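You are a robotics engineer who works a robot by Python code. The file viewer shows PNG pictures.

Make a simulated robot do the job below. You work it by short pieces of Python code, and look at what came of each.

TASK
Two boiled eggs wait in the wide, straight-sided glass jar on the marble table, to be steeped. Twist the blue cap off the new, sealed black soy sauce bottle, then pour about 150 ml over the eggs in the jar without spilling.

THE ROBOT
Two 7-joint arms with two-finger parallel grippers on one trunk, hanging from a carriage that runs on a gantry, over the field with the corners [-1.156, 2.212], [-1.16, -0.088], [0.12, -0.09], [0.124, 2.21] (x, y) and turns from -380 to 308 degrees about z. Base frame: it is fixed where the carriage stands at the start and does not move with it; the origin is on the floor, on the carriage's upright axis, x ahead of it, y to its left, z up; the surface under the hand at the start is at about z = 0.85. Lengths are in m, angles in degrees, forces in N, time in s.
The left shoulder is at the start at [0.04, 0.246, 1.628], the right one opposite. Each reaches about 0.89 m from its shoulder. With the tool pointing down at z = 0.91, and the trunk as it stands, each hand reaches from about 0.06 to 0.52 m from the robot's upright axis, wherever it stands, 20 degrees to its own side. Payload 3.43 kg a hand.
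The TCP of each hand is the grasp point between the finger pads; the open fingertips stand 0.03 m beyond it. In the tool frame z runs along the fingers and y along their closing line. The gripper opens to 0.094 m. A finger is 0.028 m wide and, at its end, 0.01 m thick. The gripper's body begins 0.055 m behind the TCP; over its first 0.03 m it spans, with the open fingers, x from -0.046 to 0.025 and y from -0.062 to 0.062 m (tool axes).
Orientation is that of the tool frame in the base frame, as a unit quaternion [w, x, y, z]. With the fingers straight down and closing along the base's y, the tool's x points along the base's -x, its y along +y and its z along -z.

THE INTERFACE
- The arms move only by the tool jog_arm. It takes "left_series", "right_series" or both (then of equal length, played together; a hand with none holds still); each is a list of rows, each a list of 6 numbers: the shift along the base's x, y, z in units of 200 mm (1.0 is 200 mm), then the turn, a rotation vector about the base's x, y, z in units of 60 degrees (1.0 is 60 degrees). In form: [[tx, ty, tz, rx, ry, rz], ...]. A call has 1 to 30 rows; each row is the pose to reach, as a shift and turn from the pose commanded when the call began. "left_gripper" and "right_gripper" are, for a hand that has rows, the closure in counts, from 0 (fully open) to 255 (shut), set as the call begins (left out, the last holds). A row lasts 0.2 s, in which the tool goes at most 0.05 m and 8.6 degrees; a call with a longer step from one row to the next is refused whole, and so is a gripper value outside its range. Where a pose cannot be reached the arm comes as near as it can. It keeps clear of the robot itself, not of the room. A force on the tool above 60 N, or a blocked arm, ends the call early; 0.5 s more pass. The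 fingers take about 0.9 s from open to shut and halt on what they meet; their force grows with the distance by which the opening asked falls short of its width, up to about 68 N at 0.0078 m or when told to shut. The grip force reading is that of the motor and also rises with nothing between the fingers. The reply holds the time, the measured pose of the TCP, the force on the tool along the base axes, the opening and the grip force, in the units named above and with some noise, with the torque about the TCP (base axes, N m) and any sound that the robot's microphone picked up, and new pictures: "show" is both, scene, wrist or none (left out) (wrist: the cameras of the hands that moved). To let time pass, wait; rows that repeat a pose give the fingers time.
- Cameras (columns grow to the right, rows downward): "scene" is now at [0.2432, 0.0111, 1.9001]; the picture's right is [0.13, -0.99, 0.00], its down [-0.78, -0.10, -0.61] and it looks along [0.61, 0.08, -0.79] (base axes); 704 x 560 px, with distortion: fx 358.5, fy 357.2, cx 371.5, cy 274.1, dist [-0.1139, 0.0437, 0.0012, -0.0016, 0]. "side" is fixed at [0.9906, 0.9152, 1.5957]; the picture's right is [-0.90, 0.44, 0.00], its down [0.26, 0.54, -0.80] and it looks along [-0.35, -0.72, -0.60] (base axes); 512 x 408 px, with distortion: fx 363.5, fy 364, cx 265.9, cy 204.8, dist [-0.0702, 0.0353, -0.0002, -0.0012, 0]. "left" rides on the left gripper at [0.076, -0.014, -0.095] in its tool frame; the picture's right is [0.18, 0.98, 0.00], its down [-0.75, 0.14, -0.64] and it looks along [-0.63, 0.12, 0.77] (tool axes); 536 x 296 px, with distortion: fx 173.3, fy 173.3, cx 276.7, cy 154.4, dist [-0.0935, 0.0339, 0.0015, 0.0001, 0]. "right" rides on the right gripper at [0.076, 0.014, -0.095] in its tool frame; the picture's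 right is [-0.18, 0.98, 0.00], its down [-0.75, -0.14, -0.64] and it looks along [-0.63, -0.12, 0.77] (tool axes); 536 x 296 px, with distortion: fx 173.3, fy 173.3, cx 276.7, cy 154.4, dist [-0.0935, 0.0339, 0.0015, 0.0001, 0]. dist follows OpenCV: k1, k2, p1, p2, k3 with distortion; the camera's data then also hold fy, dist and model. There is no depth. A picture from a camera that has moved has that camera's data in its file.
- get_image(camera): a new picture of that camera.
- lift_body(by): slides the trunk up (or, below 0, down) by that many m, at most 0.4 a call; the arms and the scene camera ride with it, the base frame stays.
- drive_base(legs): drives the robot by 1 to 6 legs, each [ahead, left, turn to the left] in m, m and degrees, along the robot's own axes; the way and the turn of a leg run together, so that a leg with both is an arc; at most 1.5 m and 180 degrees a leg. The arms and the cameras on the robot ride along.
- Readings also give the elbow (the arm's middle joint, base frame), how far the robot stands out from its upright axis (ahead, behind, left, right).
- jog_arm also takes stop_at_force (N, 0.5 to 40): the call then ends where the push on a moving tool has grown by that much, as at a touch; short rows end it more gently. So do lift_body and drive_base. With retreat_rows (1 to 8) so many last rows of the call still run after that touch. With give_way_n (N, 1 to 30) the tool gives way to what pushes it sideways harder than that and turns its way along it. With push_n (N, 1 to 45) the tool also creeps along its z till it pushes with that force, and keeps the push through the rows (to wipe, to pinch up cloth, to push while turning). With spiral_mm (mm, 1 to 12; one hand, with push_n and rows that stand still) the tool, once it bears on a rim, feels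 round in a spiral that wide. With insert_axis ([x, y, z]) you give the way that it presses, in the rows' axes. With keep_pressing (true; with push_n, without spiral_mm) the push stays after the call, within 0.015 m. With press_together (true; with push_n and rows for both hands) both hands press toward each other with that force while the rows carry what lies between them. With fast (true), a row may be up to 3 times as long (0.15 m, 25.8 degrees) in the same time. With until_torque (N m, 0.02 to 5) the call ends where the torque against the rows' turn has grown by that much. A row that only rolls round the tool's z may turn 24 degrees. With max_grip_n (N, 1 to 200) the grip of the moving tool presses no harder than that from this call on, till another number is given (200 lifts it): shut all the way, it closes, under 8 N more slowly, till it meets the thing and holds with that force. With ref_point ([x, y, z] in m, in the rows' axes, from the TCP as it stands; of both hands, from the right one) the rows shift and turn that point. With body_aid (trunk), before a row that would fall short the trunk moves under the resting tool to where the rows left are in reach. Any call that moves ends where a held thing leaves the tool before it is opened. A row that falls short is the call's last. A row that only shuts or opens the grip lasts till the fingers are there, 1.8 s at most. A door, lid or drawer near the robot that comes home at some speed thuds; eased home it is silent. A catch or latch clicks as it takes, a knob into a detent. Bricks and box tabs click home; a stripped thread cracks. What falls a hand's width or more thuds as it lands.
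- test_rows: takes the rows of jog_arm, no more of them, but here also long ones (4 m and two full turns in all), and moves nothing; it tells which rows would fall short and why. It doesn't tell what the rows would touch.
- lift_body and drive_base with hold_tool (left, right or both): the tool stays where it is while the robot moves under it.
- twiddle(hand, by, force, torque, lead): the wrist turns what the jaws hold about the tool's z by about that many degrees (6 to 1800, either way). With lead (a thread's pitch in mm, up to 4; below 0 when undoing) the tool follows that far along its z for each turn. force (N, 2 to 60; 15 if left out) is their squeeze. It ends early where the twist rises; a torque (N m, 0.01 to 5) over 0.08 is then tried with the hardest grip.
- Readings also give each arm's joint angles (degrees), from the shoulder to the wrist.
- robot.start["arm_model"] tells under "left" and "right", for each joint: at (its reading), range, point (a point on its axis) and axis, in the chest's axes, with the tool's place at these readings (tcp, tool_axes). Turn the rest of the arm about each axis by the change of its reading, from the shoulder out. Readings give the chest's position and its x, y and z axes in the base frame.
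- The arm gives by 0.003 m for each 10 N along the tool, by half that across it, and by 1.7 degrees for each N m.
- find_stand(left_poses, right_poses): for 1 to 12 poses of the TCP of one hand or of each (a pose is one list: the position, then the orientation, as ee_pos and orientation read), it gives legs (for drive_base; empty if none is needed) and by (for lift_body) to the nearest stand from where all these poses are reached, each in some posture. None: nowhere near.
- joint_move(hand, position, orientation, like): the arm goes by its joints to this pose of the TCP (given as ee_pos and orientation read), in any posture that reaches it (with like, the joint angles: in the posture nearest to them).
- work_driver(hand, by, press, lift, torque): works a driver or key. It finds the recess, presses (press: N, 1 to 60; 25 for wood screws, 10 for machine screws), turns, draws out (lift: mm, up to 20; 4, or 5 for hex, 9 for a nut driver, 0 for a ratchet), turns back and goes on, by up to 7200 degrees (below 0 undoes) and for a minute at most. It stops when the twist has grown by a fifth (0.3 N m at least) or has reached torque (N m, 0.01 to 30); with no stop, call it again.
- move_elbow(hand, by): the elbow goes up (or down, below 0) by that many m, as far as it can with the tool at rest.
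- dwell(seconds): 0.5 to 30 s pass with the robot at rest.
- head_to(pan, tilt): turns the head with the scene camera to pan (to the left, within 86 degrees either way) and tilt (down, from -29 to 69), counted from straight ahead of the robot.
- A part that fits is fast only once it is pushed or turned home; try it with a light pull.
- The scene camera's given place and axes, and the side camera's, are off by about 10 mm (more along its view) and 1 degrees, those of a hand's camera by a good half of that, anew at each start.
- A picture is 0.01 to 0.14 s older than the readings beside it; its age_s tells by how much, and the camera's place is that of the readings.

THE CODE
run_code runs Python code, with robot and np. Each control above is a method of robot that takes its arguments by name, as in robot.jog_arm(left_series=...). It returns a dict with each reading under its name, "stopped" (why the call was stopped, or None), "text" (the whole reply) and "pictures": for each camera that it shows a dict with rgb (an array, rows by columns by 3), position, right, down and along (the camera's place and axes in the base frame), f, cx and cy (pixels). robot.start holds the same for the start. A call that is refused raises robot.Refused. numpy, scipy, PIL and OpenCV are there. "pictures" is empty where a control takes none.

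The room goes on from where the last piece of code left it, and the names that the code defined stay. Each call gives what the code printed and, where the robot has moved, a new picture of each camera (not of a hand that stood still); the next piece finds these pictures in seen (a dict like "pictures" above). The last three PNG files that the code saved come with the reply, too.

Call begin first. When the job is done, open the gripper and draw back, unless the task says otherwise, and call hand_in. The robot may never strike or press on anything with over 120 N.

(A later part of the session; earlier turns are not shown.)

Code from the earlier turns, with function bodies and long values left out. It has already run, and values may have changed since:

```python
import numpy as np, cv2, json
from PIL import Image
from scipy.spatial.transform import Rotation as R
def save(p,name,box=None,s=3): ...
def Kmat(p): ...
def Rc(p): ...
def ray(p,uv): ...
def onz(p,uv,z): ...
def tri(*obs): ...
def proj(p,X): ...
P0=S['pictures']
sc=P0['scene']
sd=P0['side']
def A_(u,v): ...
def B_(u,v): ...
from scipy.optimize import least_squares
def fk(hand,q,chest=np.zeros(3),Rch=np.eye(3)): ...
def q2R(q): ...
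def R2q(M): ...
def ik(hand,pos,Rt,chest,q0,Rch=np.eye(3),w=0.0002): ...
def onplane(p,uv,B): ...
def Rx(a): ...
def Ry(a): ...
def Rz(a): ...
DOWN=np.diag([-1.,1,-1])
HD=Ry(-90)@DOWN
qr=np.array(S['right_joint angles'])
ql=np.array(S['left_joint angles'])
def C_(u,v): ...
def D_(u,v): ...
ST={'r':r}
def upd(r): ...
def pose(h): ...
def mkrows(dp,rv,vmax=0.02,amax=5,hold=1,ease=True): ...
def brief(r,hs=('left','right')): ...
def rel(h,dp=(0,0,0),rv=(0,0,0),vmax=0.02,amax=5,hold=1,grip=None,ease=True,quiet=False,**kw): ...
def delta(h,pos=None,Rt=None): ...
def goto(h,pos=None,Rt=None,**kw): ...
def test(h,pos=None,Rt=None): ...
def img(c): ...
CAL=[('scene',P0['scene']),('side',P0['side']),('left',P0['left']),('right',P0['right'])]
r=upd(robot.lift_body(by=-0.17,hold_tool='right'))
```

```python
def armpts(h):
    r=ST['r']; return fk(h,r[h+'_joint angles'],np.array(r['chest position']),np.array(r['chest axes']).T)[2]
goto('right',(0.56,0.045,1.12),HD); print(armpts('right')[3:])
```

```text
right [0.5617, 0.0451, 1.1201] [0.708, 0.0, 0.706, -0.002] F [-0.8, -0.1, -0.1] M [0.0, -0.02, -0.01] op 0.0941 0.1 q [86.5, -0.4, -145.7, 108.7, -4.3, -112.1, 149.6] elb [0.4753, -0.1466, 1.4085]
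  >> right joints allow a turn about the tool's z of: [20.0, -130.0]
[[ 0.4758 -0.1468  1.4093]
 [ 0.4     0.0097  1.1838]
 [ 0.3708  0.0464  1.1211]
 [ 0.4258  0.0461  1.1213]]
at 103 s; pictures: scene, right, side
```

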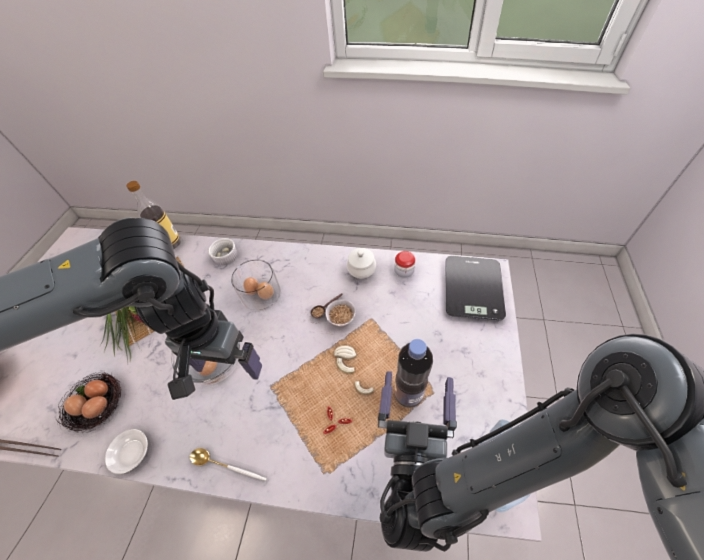

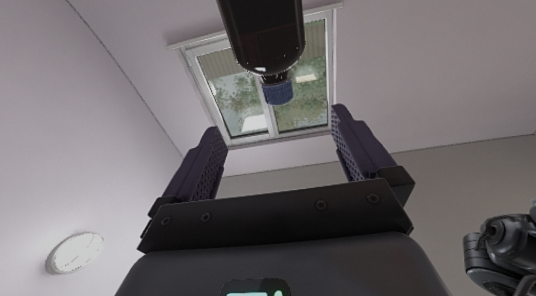

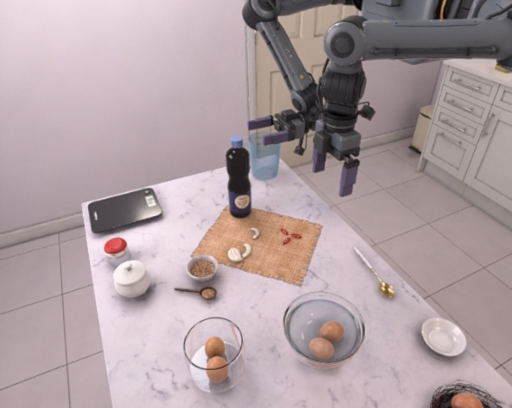

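```python
CAL.append(('right',seen['right']))
r=upd(robot.move_elbow(hand='right',by=-0.22)); brief(r,('right',)); print(armpts('right')[3:])
```

```text
right [0.5614, 0.0447, 1.1198] [0.707, 0.002, 0.707, -0.003] F [-0.6, -0.2, 0.1] M [-0.01, -0.02, -0.01] op 0.0941 0.0 q [75.5, 8.5, -128.1, 106.3, -42.5, -115.0, 169.2] elb [0.4638, -0.1916, 1.3515]
  >> right hand out of reach, approached as far as the arm can: row 1
[[ 0.462  -0.1934  1.3534]
 [ 0.4033  0.0323  1.19  ]
 [ 0.3704  0.0456  1.1203]
 [ 0.4254  0.0454  1.1204]]
at 104 s; pictures: scene, right, side
```

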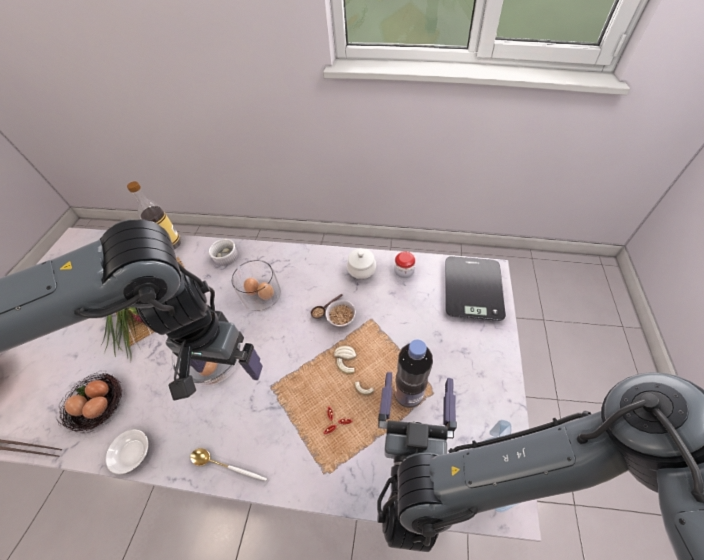

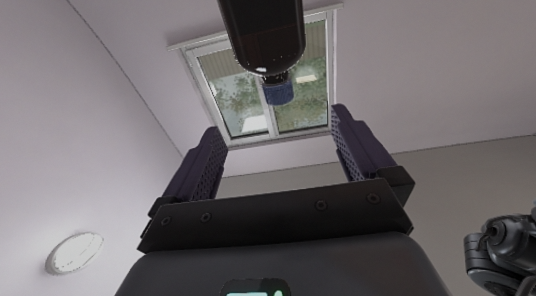

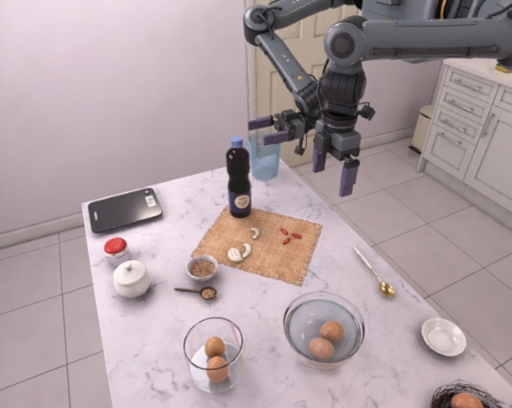

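```python
r=upd(robot.lift_body(by=0.16)); brief(r)
ch=np.array(r['chest position']);print(ch)
qn=np.array(r['right_joint angles'])
tp=np.array([0.62,0.0,1.33])
qt,e=ik('right',tp,HD,ch,np.array([5,10,-40,100,40,10,10.])); print(qt.round(),e)
for s in np.linspace(0,1,9):
    p,M,pts=fk('right',qn+(qt-qn)*s,ch); print(p,M[:,2],pts[3],pts[5])
```

```text
left [0.5583, 0.3773, 1.3322] [0.0, 0.0, 1.0, 0.001] F [-0.4, -0.9, -0.5] M [-0.02, 0.03, 0.0] op 0.0941 0.1 q [94.8, 54.1, -99.5, 107.3, -83.8, 1.0, 143.0] elb [0.3633, 0.5812, 1.6306]
right [0.5611, 0.0447, 1.2809] [0.708, 0.001, 0.706, -0.002] F [0.1, 0.8, 0.1] M [0.0, 0.02, 0.01] op 0.0941 0.0 q [75.1, 8.6, -127.7, 106.1, -43.4, -115.1, 169.7] elb [0.4592, -0.192, 1.5122]
[0.1003 0.0807 1.6173]
[ -2.   8. -43. 111.  44. -13.  -6.] 6.083304634570341e-05
[0.5612 0.0474 1.2802] [ 1.     -0.0017  0.001 ] [ 0.4626 -0.1916  1.5118] [0.3712 0.0478 1.28  ]
[0.5147 0.1053 1.2285] [ 0.93   -0.0007 -0.3675] [ 0.4428 -0.1884  1.4634] [0.338  0.1055 1.2984]
[0.4684 0.1758 1.2099] [ 0.7643  0.1458 -0.6282] [ 0.4159 -0.1862  1.419 ] [0.3232 0.1481 1.3293]
[0.4421 0.243  1.2281] [ 0.5998  0.3732 -0.7078] [ 0.3828 -0.1849  1.3795] [0.3281 0.1721 1.3626]
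[0.4503 0.2863 1.2718] [ 0.5302  0.5845 -0.6142] [ 0.344  -0.1847  1.3456] [0.3495 0.1752 1.3885]
[0.4932 0.2872 1.3194] [ 0.5953  0.6839 -0.4217] [ 0.3005 -0.1856  1.3179] [0.3801 0.1573 1.3995]
[0.5544 0.2359 1.3494] [ 0.759   0.6113 -0.2241] [ 0.253  -0.1875  1.2971] [0.4102 0.1197 1.3919]
[0.6058 0.135  1.3512] [ 0.9276  0.3641 -0.0831] [ 0.2025 -0.1903  1.2838] [0.4296 0.0658 1.367 ]
[0.62 0.   1.33] [1. 0. 0.] [ 0.1499 -0.194   1.2785] [0.43 0.   1.33]
at 107 s; pictures: scene, right, left, side
```

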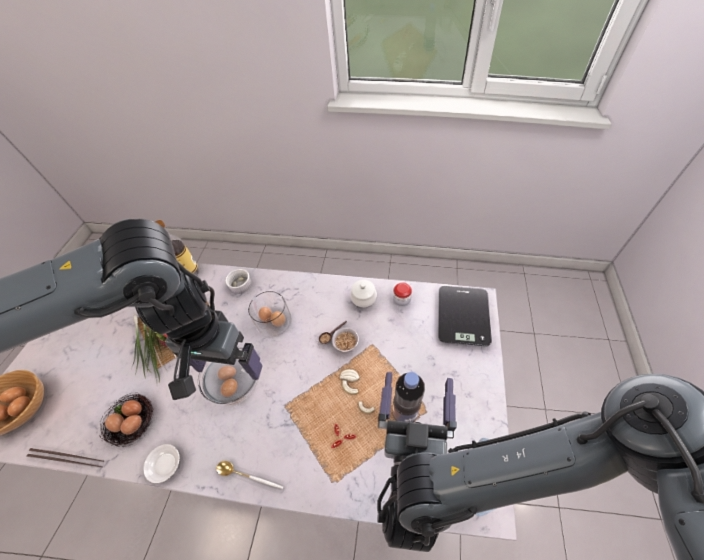

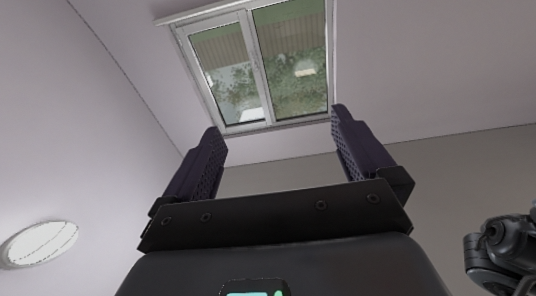

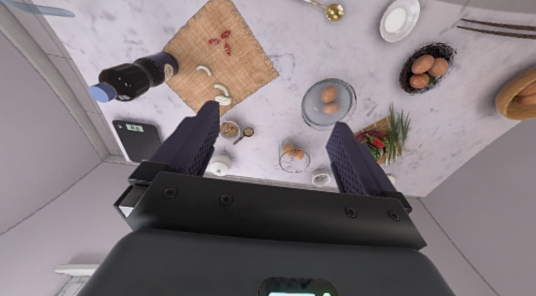

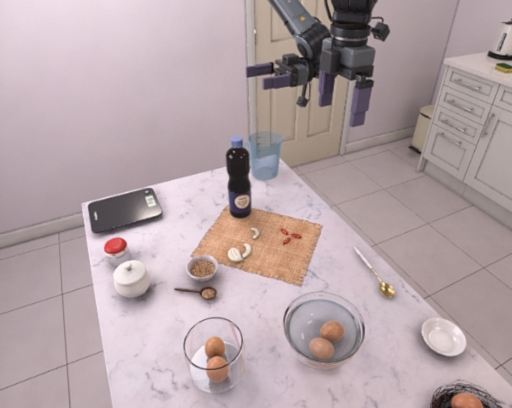

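```python
CAL+= [('left',seen['left']),('scene',seen['scene'])]
goto('left',(0.68,0.56,1.33),DOWN,vmax=0.03)
CAL.append(('left',img('left')))
try:
    r=upd(robot.joint_move(hand='right',position=[0.62,0.0,1.33],orientation=R2q(HD),like=[float(x) for x in qt])); brief(r)
except robot.Refused as e: print(e)
```

```text
left [0.679, 0.56, 1.3295] [0.0, 0.0, 1.0, 0.001] F [-0.2, 0.8, -0.4] M [0.02, 0.01, 0.01] op 0.0941 0.0 q [102.8, 44.9, -123.5, 59.0, -73.4, 20.2, 104.4] elb [0.3953, 0.5472, 1.6578]
  >> left joints allow a turn about the tool's z of: [280.0, -70.0]
left [0.6789, 0.5598, 1.3294] [0.0, 0.0, 1.0, 0.001] F [-0.7, -0.3, 0.2] M [0.03, 0.01, -0.01] op 0.0941 0.0 q [103.9, 44.6, -125.6, 59.7, -72.4, 21.3, 105.3] elb [0.3949, 0.5464, 1.6603]
right [0.6189, -0.0007, 1.3284] [0.708, 0.001, 0.707, -0.003] F [-0.3, -0.1, 0.5] M [0.02, 0.03, 0.01] op 0.0941 0.2 q [97.1, 7.1, -146.7, 112.5, -8.5, -102.9, 154.2] elb [0.4764, -0.1924, 1.636]
at 111 s; pictures: scene, right, left, side
```

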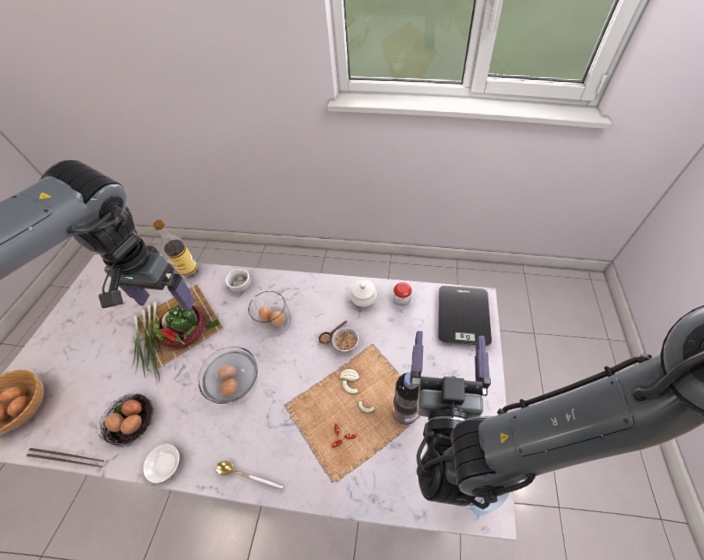

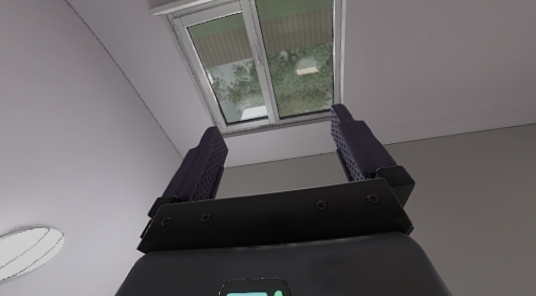

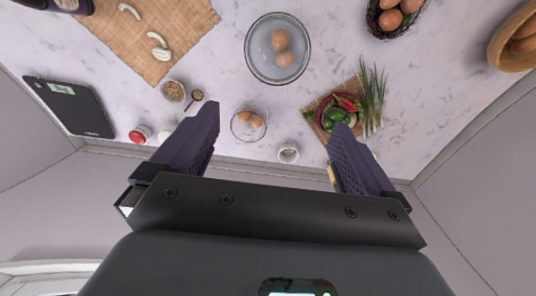

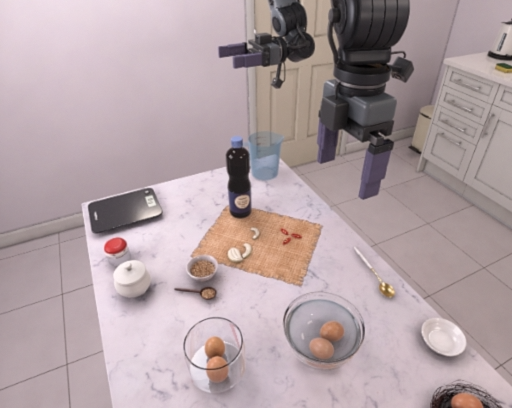

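```python
r=ST['r'];ch=np.array(r['chest position']);qn=np.array(r['right_joint angles'])
tp=np.array([0.66,-0.08,1.35])
qt,e=ik('right',tp,HD,ch,np.array([5,10,-30,100,30,0,0.])); print(qt.round(),e)
WP=[]
for s in np.linspace(0,1,6)[1:]:
    q=qn+(qt-qn)*s
    p,M,pts=fk('right',q,ch); print(q.round(),p,M[:,2],pts[3],pts[5]); WP.append((q,p,M))
if min(w[1][2] for w in WP)>1.22:
  for q,p,M in WP:
    try:
        r=upd(robot.joint_move(hand='right',position=[float(x) for x in p],orientation=R2q(M),like=[float(x) for x in q])); brief(r,('right',))
    except robot.Refused as e: print(e); break
```

```text
[ -2.  12. -28. 113.  30. -18.   1.] 4.34131967734416e-05
[  77.    8. -123.  113.   -1.  -86.  123.] [0.5204 0.162  1.2715] [ 0.8595  0.248  -0.4468] [ 0.4657 -0.1871  1.5251] [0.3571 0.1149 1.3564]
[ 57.   9. -99. 113.   7. -69.  93.] [0.4747 0.2743 1.3262] [ 0.6547  0.5666 -0.5003] [ 0.4217 -0.1883  1.4293] [0.3503 0.1666 1.4212]
[ 37.  10. -75. 113.  14. -52.  62.] [0.5301 0.2776 1.4066] [ 0.6688  0.6918 -0.2722] [ 0.3509 -0.1947  1.3524] [0.403  0.1461 1.4583]
[ 17.  11. -52. 113.  22. -35.  31.] [0.6302 0.1484 1.4172] [ 0.8764  0.477  -0.0664] [ 0.2587 -0.206   1.301 ] [0.4637 0.0578 1.4298]
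[ -2.  12. -28. 113.  30. -18.   1.] [ 0.66 -0.08  1.35] [ 1. -0.  0.] [ 0.1523 -0.2214  1.2815] [ 0.47 -0.08  1.35]
right [0.5191, 0.1629, 1.2711] [0.515, -0.072, 0.848, 0.104] F [0.4, -0.5, -0.3] M [0.02, 0.04, 0.01] op 0.0941 0.0 q [76.9, 8.0, -122.0, 112.7, -4.3, -85.9, 126.3] elb [0.4673, -0.1889, 1.5224]
right [0.4739, 0.273, 1.3248] [0.422, -0.133, 0.857, 0.264] F [-0.8, -0.7, 0.1] M [0.01, 0.02, 0.02] op 0.0941 0.0 q [55.2, 9.0, -97.8, 112.7, 8.2, -69.2, 89.2] elb [0.4167, -0.1882, 1.4218]
right [0.5307, 0.2771, 1.4065] [0.477, -0.117, 0.79, 0.367] F [0.2, 0.1, 0.7] M [0.0, -0.02, 0.03] op 0.0941 0.1 q [56.8, 13.1, -91.5, 112.8, 15.6, -54.5, 83.6] elb [0.4211, -0.2152, 1.437]
right [0.6312, 0.148, 1.4177] [0.617, -0.046, 0.73, 0.292] F [0.9, 0.2, 0.2] M [0.01, -0.01, 0.03] op 0.0941 0.1 q [46.7, 24.4, -84.2, 111.8, 40.2, -42.8, 55.2] elb [0.3767, -0.2791, 1.3992]
right [0.6585, -0.0801, 1.3505] [0.707, -0.002, 0.707, 0.001] F [0.6, 0.5, -0.6] M [-0.03, -0.03, 0.01] op 0.0941 0.0 q [-2.0, 13.3, -29.0, 113.0, 30.7, -17.9, 1.6] elb [0.1536, -0.2305, 1.2839]
at 118 s; pictures: scene, right, side
```

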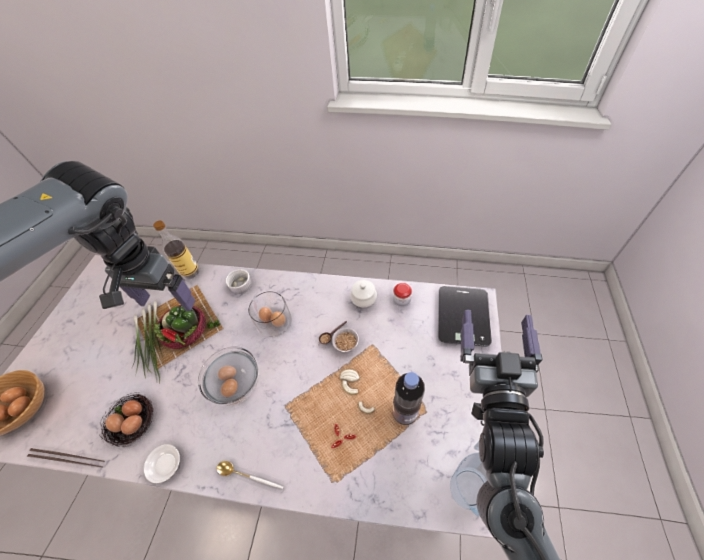

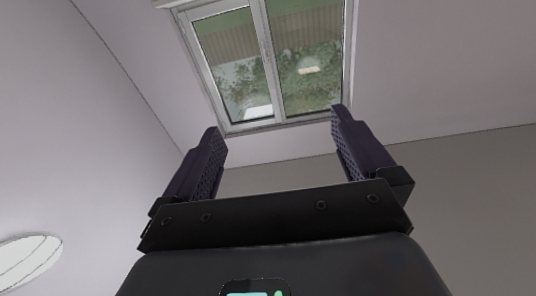

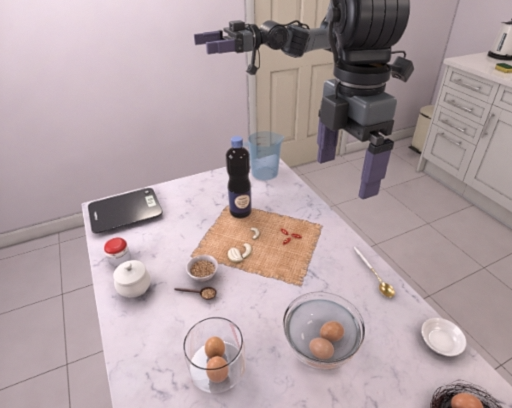

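```python
CAL+= [('scene',seen['scene'])]
goto('right',(0.575,0.042,1.26),HD); print(armpts('right')[3:])
r=upd(robot.lift_body(by=-0.16)); brief(r); print(r['chest position'])
```

```text
right [0.5769, 0.0419, 1.2594] [0.708, 0.001, 0.706, -0.002] F [-0.9, 0.5, 0.2] M [0.0, -0.02, 0.03] op 0.0941 0.0 q [-10.8, 0.6, -42.5, 101.0, 41.9, 2.8, -6.8] elb [0.0986, -0.1464, 1.2838]
  >> right joints allow a turn about the tool's z of: [70.0, -180.0]
[[ 0.0982 -0.1485  1.2808]
 [ 0.308   0.0431  1.2625]
 [ 0.3861  0.0431  1.2589]
 [ 0.4411  0.0429  1.2591]]
left [0.6801, 0.5597, 1.1699] [0.0, 0.0, 1.0, 0.001] F [0.0, -0.4, 0.2] M [0.0, -0.02, 0.03] op 0.0941 0.0 q [103.5, 44.7, -124.8, 59.3, -72.7, 20.9, 104.9] elb [0.396, 0.548, 1.5014]
right [0.5755, 0.0422, 1.0992] [0.708, 0.001, 0.706, -0.002] F [0.7, -0.9, -0.4] M [0.0, 0.01, 0.0] op 0.0941 0.1 q [-10.5, 1.0, -43.0, 101.1, 42.5, 2.4, -6.6] elb [0.1019, -0.151, 1.1218]
[0.0991, 0.0809, 1.4577]
at 124 s; pictures: scene, right, left, side
```

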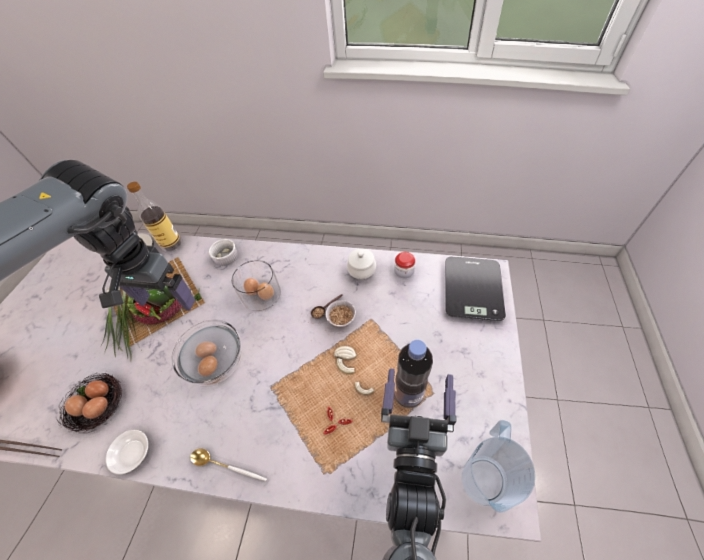

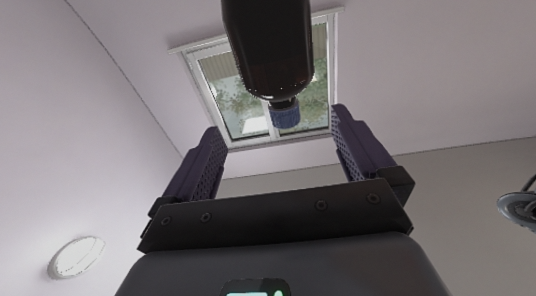

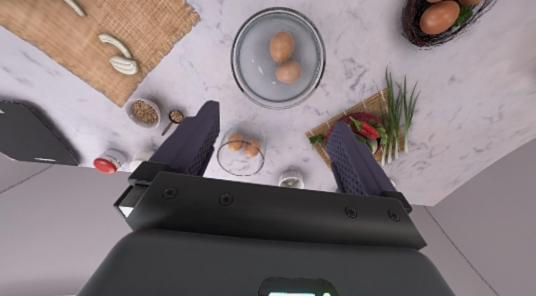

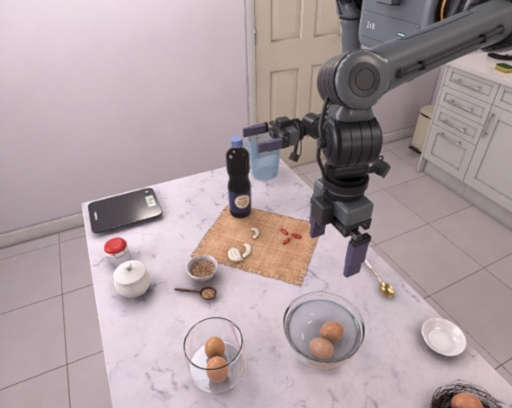

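```python
CAL+= [('scene',seen['scene']),('left',seen['left']),('right',seen['right'])]
pr1=seen['right']
goto('right',(0.575,0.042,0.995),HD); print(armpts('right')[3:])
pr2=img('right');CAL.append(('right',pr2))
def overlay(p,pts,name,box=None,s=3,col=(0,255,0)):
    im=p['rgb']; box=box or (0,0,im.shape[1],im.shape[0])
    im=cv2.resize(im[box[1]:box[3],box[0]:box[2]],None,fx=s,fy=s,interpolation=cv2.INTER_CUBIC).copy()
    if len(pts):
      for u,v in proj(p,pts):
        if abs(u)<5000 and abs(v)<5000: cv2.circle(im,(int(round((u-box[0]+.5)*s-.5)),int(round((v-box[1]+.5)*s-.5))),2,col,-1)
    Image.fromarray(im).save(name)
def gam(p,g=0.55):
    q=dict(p); q['rgb']=(255*(p['rgb']/255.)**g).astype(np.uint8); return q
def circ(c,r,n=36,Rt=np.eye(3)):
    a=np.linspace(0,2*np.pi,n,endpoint=False); return np.array(c)+(Rt@np.stack([r*np.cos(a),r*np.sin(a),0*a])).T
p,M=pose('right')
tips=[p+M@np.array([x,y,0.03]) for x in(-.014,0,.014) for y in (-.047,.047,-.057,.057)]
overlay(gam(pr2),tips,'a.png',(140,0,420,220),5)
overlay(gam(pr1),np.r_[circ((0.655,0.041,1.122),0.016),circ((0.655,0.041,1.06),0.034)],'b.png',(140,0,420,220),5)
```

```text
right [0.5762, 0.0423, 0.9947] [0.708, 0.002, 0.706, -0.002] F [-0.5, 0.3, 0.4] M [-0.01, -0.01, 0.05] op 0.0941 0.1 q [-8.5, -2.5, -39.6, 79.8, 40.8, 16.4, 4.2] elb [0.1126, -0.1348, 1.1208]
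  >> right joints allow a turn about the tool's z of: [60.0, -200.0]
[[ 0.1126 -0.1306  1.1202]
 [ 0.3101  0.0464  1.0166]
 [ 0.3852  0.0445  0.9948]
 [ 0.4402  0.0443  0.9949]]
at 126 s; pictures: scene, right, side, a.png, b.png
```

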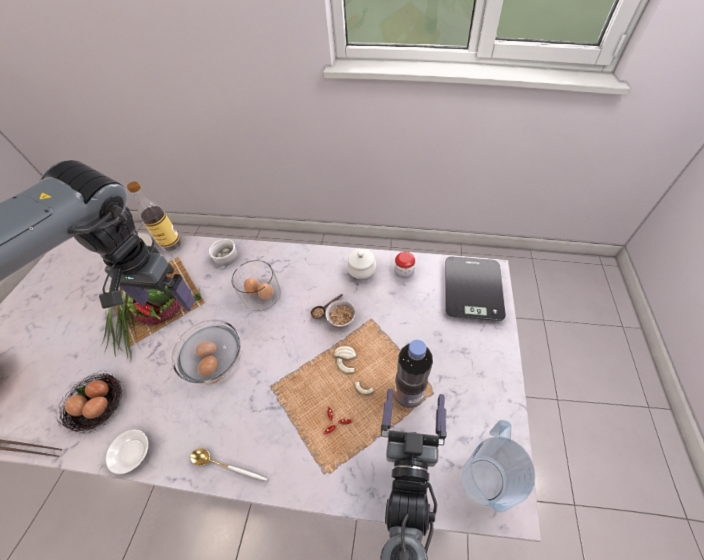

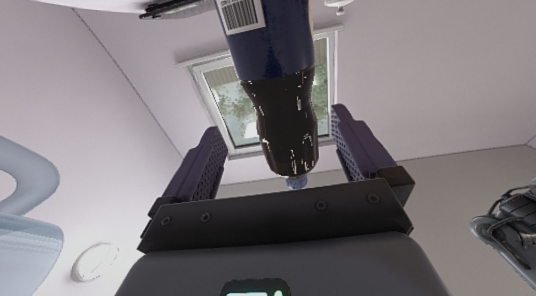

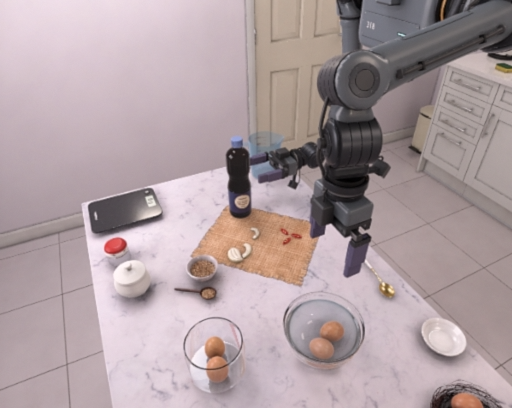

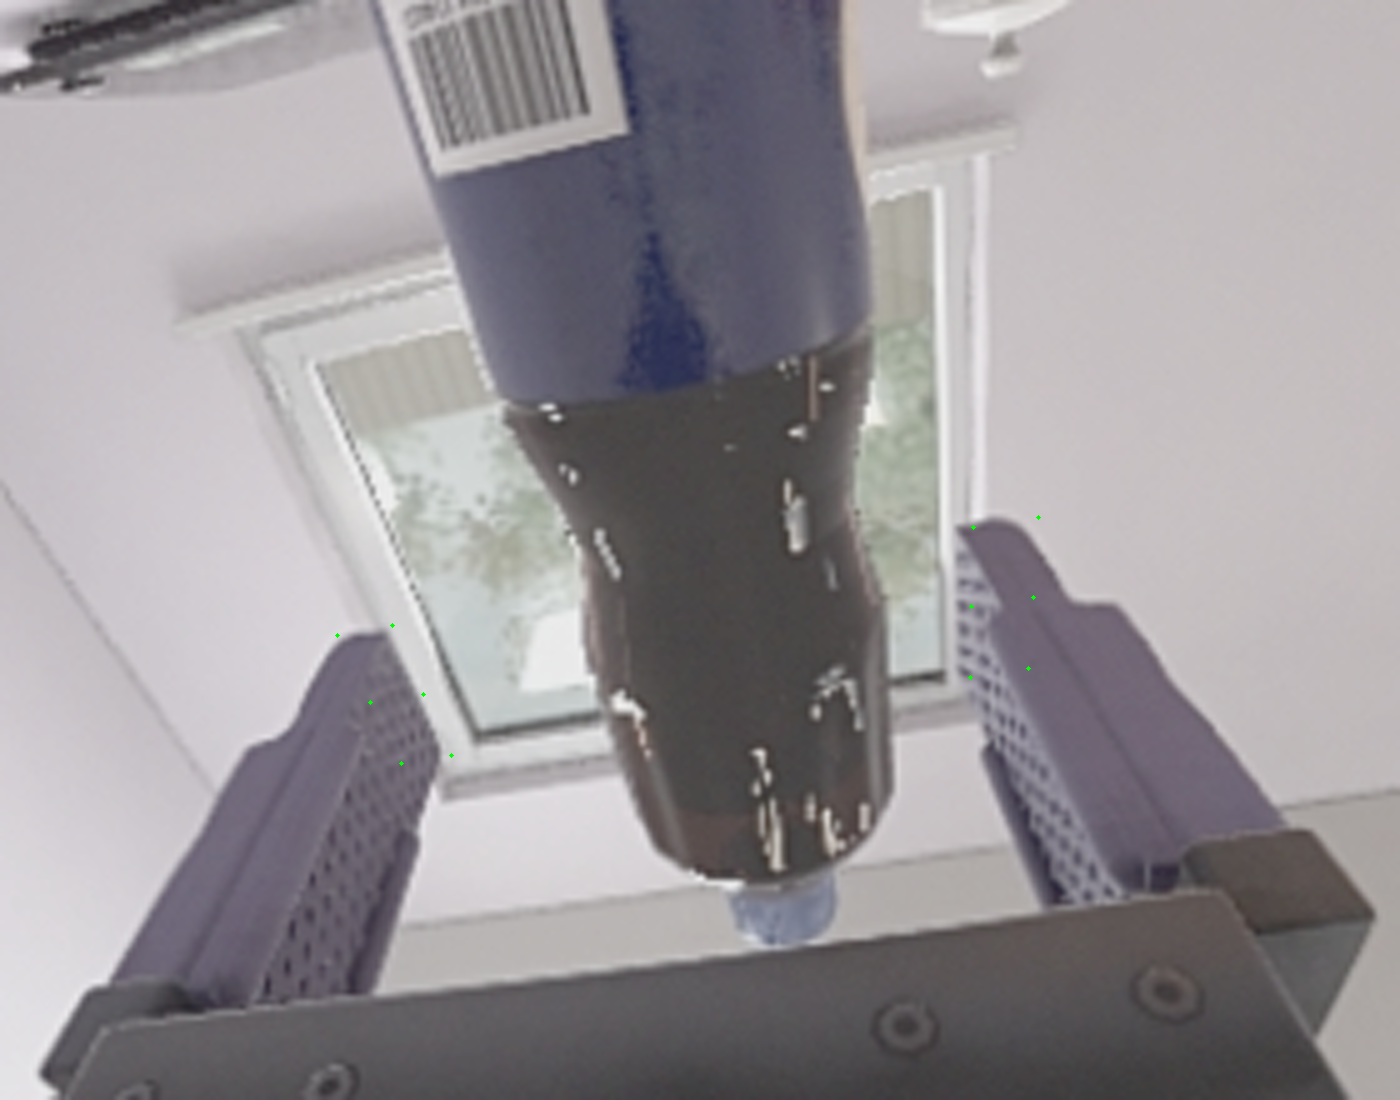

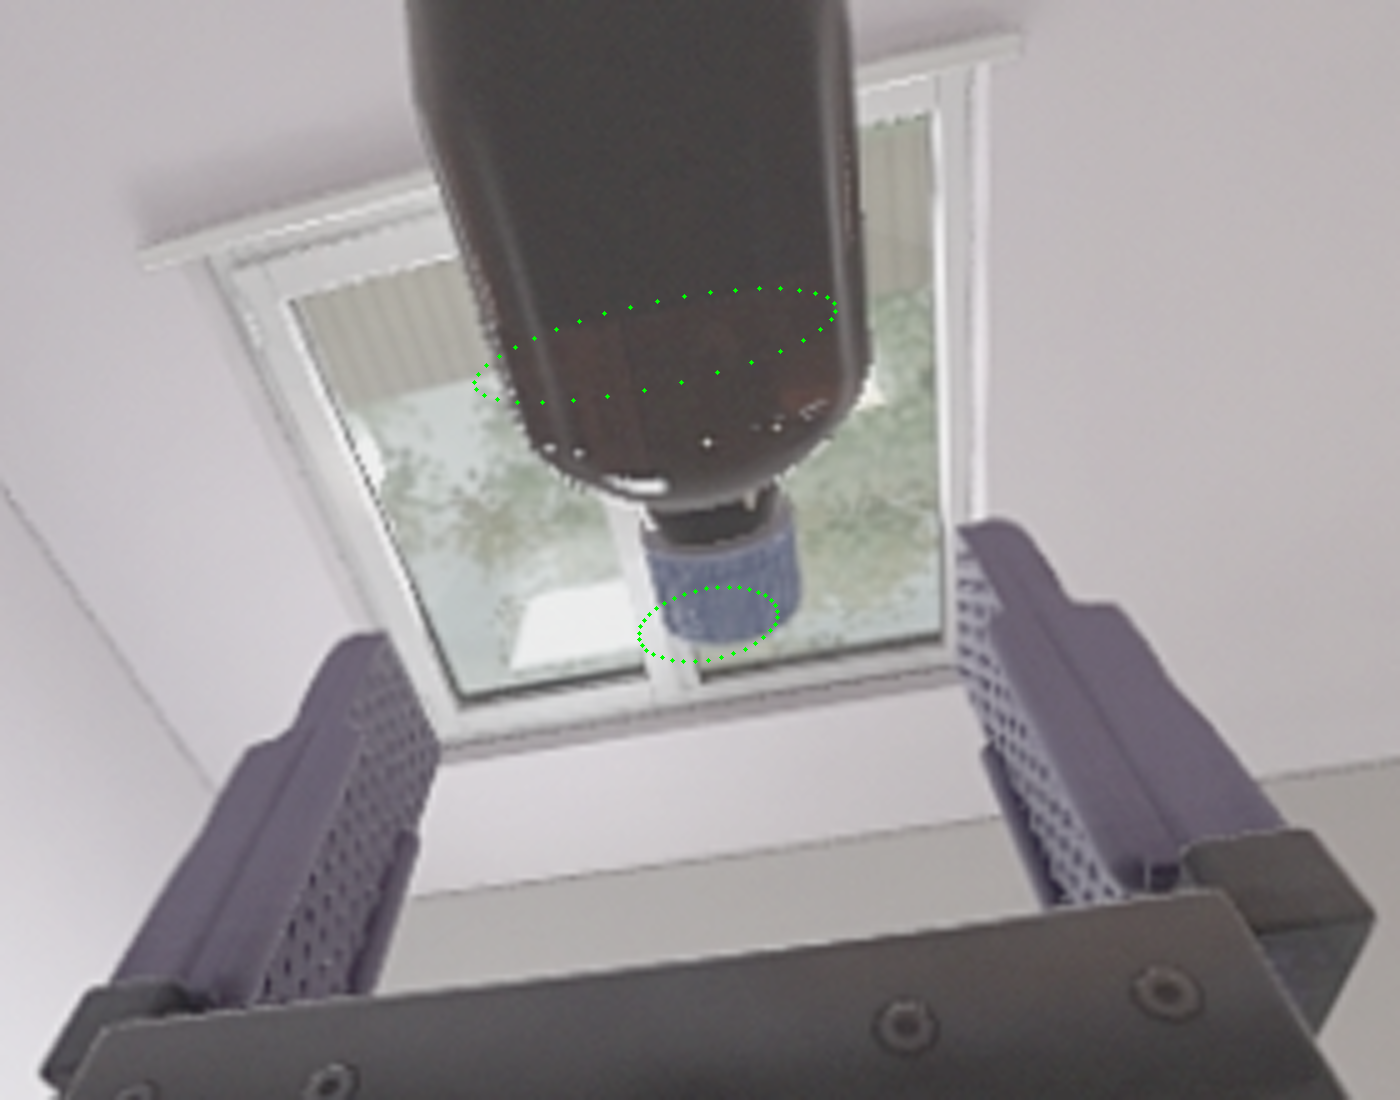

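```python
LV=[]
for pos,yaw in [((0.74,0.50,1.13),0),((0.72,0.40,1.15),35),((0.72,0.36,1.13),-45),((0.66,0.27,1.15),-90),((0.66,0.16,1.22),-90)]:
    r=goto('left',pos,Rz(yaw)@DOWN,vmax=0.025,amax=6,hold=2)
    p=img('left');CAL.append(('left',p));LV.append(p)
    if r['stopped']: break
Image.fromarray(np.vstack([np.hstack([LV[0]['rgb'],LV[1]['rgb']]),np.hstack([LV[2]['rgb'],LV[3]['rgb']])])).save('a.png')
```

```text
left [0.7415, 0.4989, 1.1302] [0.0, 0.0, 1.0, 0.001] F [0.21, -0.25, 0.27] M [0.02, 0.0, -0.01] op 0.0941 0.1 q [93.2, 26.1, -127.1, 35.6, -69.8, 30.2, 104.0] elb [0.4571, 0.4499, 1.4544]
  >> left joints allow a turn about the tool's z of: [290.0, -90.0]
left [0.7167, 0.4029, 1.149] [0.002, -0.3, 0.954, -0.002] F [-0.01, -0.2, -0.09] M [0.02, 0.03, 0.01] op 0.0941 0.1 q [94.7, 31.5, -110.0, 58.5, -76.7, 12.5, 152.8] elb [0.4475, 0.4778, 1.4726]
  >> left joints allow a turn about the tool's z of: [340.0, -20.0]
left [0.7215, 0.3584, 1.1317] [-0.002, 0.382, 0.924, -0.002] F [0.13, -0.26, 0.43] M [-0.03, -0.03, -0.01] op 0.0941 0.0 q [99.4, 24.5, -125.2, 61.5, -65.9, 22.3, 84.2] elb [0.4594, 0.4416, 1.4865]
  >> left joints allow a turn about the tool's z of: [270.0, -100.0]
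left [0.6619, 0.2708, 1.1477] [0.0, 0.706, 0.708, 0.004] F [-0.25, -0.59, -0.04] M [-0.02, 0.03, 0.03] op 0.0941 0.1 q [106.2, 23.7, -126.3, 83.9, -62.0, 17.4, 60.0] elb [0.4526, 0.4397, 1.5319]
  >> left joints allow a turn about the tool's z of: [240.0, -120.0]
left [0.658, 0.1605, 1.22] [0.001, 0.708, 0.706, -0.001] F [-0.13, -0.47, -0.04] M [0.04, 0.0, -0.01] op 0.0941 0.0 q [110.8, 11.2, -119.6, 79.4, -68.5, 24.6, 67.4] elb [0.4626, 0.3634, 1.5602]
  >> left joints allow a turn about the tool's z of: [250.0, -110.0]
at 139 s; pictures: scene, right, left, side, a.png
```

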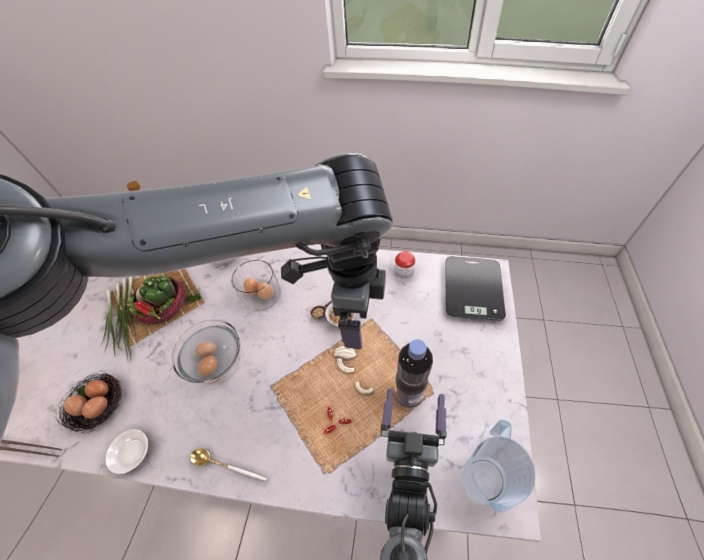

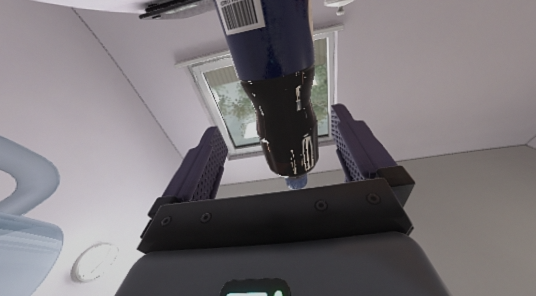

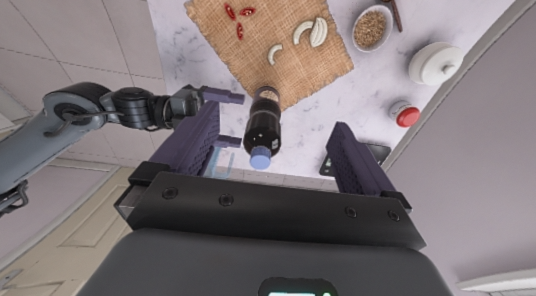

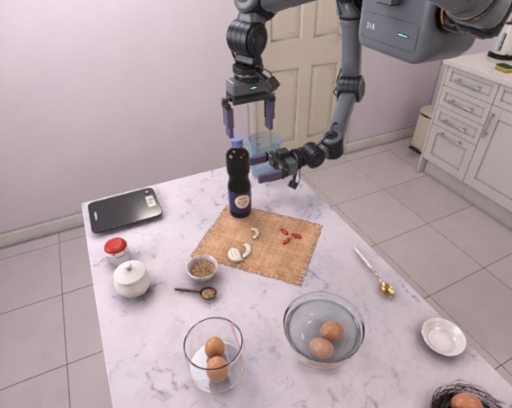

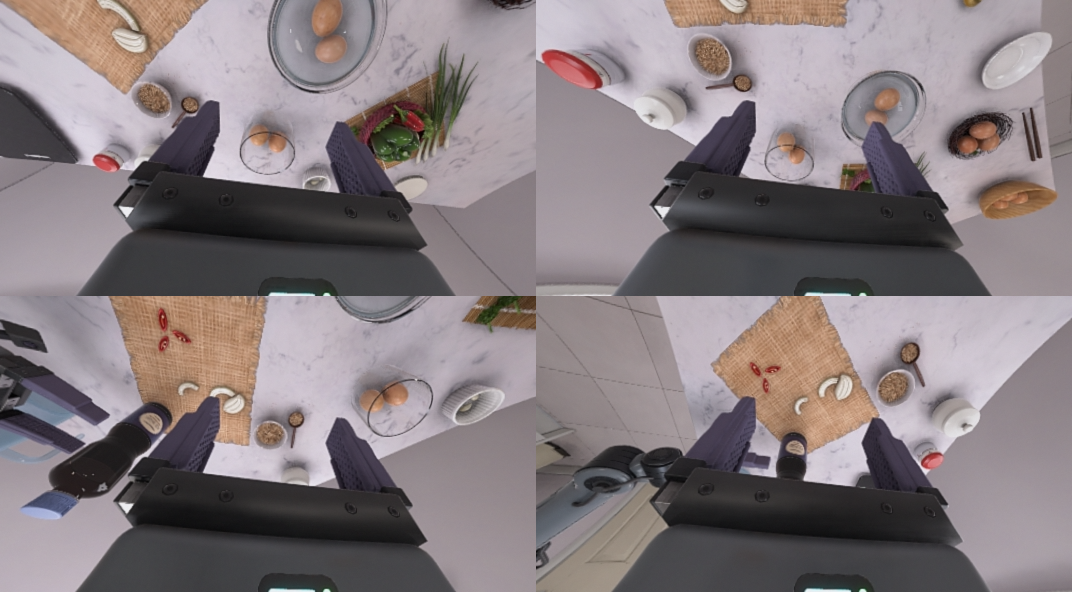

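```python
CORR={k:np.zeros(6) for k in ('left','right','scene','side')}
def cor(name,p,c=None):
    c=CORR[name] if c is None else c
    M=Rc(p); U,_,Vt=np.linalg.svd(M); M=U@Vt
    q=dict(p); q['position']=np.array(p['position'])+M@c[:3]; M2=M@R.from_rotvec(c[3:]).as_matrix()
    q['right'],q['down'],q['along']=M2[:,0],M2[:,1],M2[:,2]; return q
res=0.0015; xs=np.arange(0.36,1.12,res); ys=np.arange(-0.25,0.9,res)
GX,GY=np.meshgrid(xs,ys,indexing='ij')
handmask={}
for h,poly in (('left',[(100,296),(112,200),(180,112),(222,95),(225,175),(322,183),(322,135),(338,116),(360,125),(418,200),(470,296)]),('right',[(100,296),(140,205),(185,145),(215,120),(232,150),(222,192),(340,178),(326,98),(350,102),(420,178),(470,296)])):
    m=np.ones((296,536),np.uint8); cv2.fillPoly(m,[np.array(poly,np.int32)],0); handmask[h]=m
def fproj(p,X):
    Xc=(X-p['position'])@Rc(p); z=Xc[...,2]; x=Xc[...,0]/z;y=Xc[...,1]/z; k1,k2,p1,p2,k3=p['dist']; r2=x*x+y*y; f=1+k1*r2+k2*r2*r2
    u=p['f']*(x*f+2*p1*x*y+p2*(r2+2*x*x))+p['cx']; v=p['fy']*(y*f+p1*(r2+2*y*y)+2*p2*x*y)+p['cy']; return u,v,z
def rect(name,p,zt):
    u,v,z=fproj(cor(name,p),np.stack([GX,GY,GX*0+zt],-1)); u=u.astype(np.float32);v=v.astype(np.float32)
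    g=cv2.cvtColor(p['rgb'],cv2.COLOR_RGB2GRAY).astype(np.float32)
    m=handmask.get(name,np.ones(g.shape,np.uint8))
    im=cv2.remap(g,u,v,cv2.INTER_CUBIC); mm=cv2.remap(m,u,v,cv2.INTER_NEAREST)*(z>0.05)
    im=np.log(np.maximum(im,1)+20); im=cv2.GaussianBlur(im,(0,0),1.3)-cv2.GaussianBlur(im,(0,0),7)
    return im,mm,u,v
views=[(n,p) for n,p in CAL if not(n=='right' and p is not P0['right'])]
def fray(p,uv):
    n=cv2.undistortPointsIter(uv.reshape(-1,1,2).astype(float),Kmat(p),np.array(p['dist'],float),None,None,(3,50,1e-9))[:,0]
    return np.c_[n,np.ones(len(n))]
ZT=0.85
for it,sr in enumerate((16,6)):
    RV=[rect(n,p,ZT) for n,p in views]; MT=[]; h=16
    for i in range(len(views)):
        for j in range(i+1,len(views)):
            if views[i][0]==views[j][0]=='scene' and np.linalg.norm(views[i][1]['position']-views[j][1]['position'])<0.02: continue
            a,ma,ua,va=RV[i];b,mb,ub,vb=RV[j];o=[]
            for y in range(h+sr,a.shape[0]-h-sr,24):
                for x in range(h+sr,a.shape[1]-h-sr,24):
                    if not ma[y-h:y+h+1,x-h:x+h+1].all() or not mb[y-h-sr:y+h+sr+1,x-h-sr:x+h+sr+1].all(): continue
                    T=a[y-h:y+h+1,x-h:x+h+1]
                    if T.std()>0.07: continue
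                    c=cv2.matchTemplate(b[y-h-sr:y+h+sr+1,x-h-sr:x+h+sr+1],T,cv2.TM_CCOEFF_NORMED); _,mx,_,(cx,cy)=cv2.minMaxLoc(c)
                    if mx<0.78 or min(cx,cy)==0 or max(cx,cy)==2*sr: continue
                    dx=.5*(c[cy,cx-1]-c[cy,cx+1])/(c[cy,cx-1]-2*mx+c[cy,cx+1]);dy=.5*(c[cy-1,cx]-c[cy+1,cx])/(c[cy-1,cx]-2*mx+c[cy+1,cx])
                    X=np.array([xs[y]+(cy+dy-sr)*res,ys[x]+(cx+dx-sr)*res,ZT]); u2,v2,_=fproj(cor(*views[j]),X)
                    o.append([ua[y,x],va[y,x],u2,v2])
            if len(o)>2:
                o=np.array(o); MT.append((i,j,fray(views[i][1],o[:,:2]),fray(views[j][1],o[:,2:])))
    names=list(CORR)
    def resid(x):
        C={n:x[6*k:6*k+6] for k,n in enumerate(names)}; z=x[24]; V=[cor(n,p,C[n]) for n,p in views]; out=[]
        for i,j,da,db in MT:
            Xs=[]
            for p,d in ((V[i],da),(V[j],db)):
                d=d@Rc(p).T; Xs.append(p['position']+d*((z-p['position'][2])/d[:,2:3]))
            out.append(((Xs[0]-Xs[1])[:,:2]/0.001).ravel())
        pr=[np.r_[C[n][:3]/(0.004 if n in('left','right') else 0.008),C[n][3:]/(0.008 if n in('left','right') else 0.013)]*3 for n in names]
        return np.concatenate(out+pr+[[(z-0.85)/0.002]])
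    sol=least_squares(resid,np.r_[np.concatenate([CORR[n] for n in names]),ZT],loss='cauchy',x_scale=0.01)
    for k,n in enumerate(names): CORR[n]=sol.x[6*k:6*k+6]; print(n,CORR[n][:3],np.degrees(CORR[n][3:]))
    ZT=sol.x[24]; print('zt',ZT,len(sol.fun),np.median(abs(sol.fun)))
save(gam(LV[4],0.8),'a.png',(180,60,330,190),8)
save(gam(LV[2],0.8),'b.png',(0,80,200,240),6)
```

```text
left [ 0.0006  0.076  -0.086 ] [ 0.3536 -0.081   0.3881]
right [ 0.0037  0.0705 -0.09  ] [-0.3392 -0.1212  0.512 ]
scene [ 0.0048 -0.0723 -0.0834] [-0.2653 -0.6383  1.204 ]
side [ 0.0039 -0.0924 -0.0612] [-0.6394  0.3606  0.2931]
zt 0.9623448794695505 26175 0.650176047277129
left [ 0.0007  0.0682 -0.0766] [ 0.3515 -0.091   0.4008]
right [ 0.0041  0.0624 -0.0807] [-0.3575 -0.1368  0.5138]
scene [ 0.005  -0.0648 -0.0735] [-0.2704 -0.6469  1.2273]
side [ 0.0036 -0.0827 -0.0538] [-0.6441  0.3792  0.3162]
zt 0.9501102343000999 28159 0.5672818467027385
at 139 s; pictures: a.png, b.png
```

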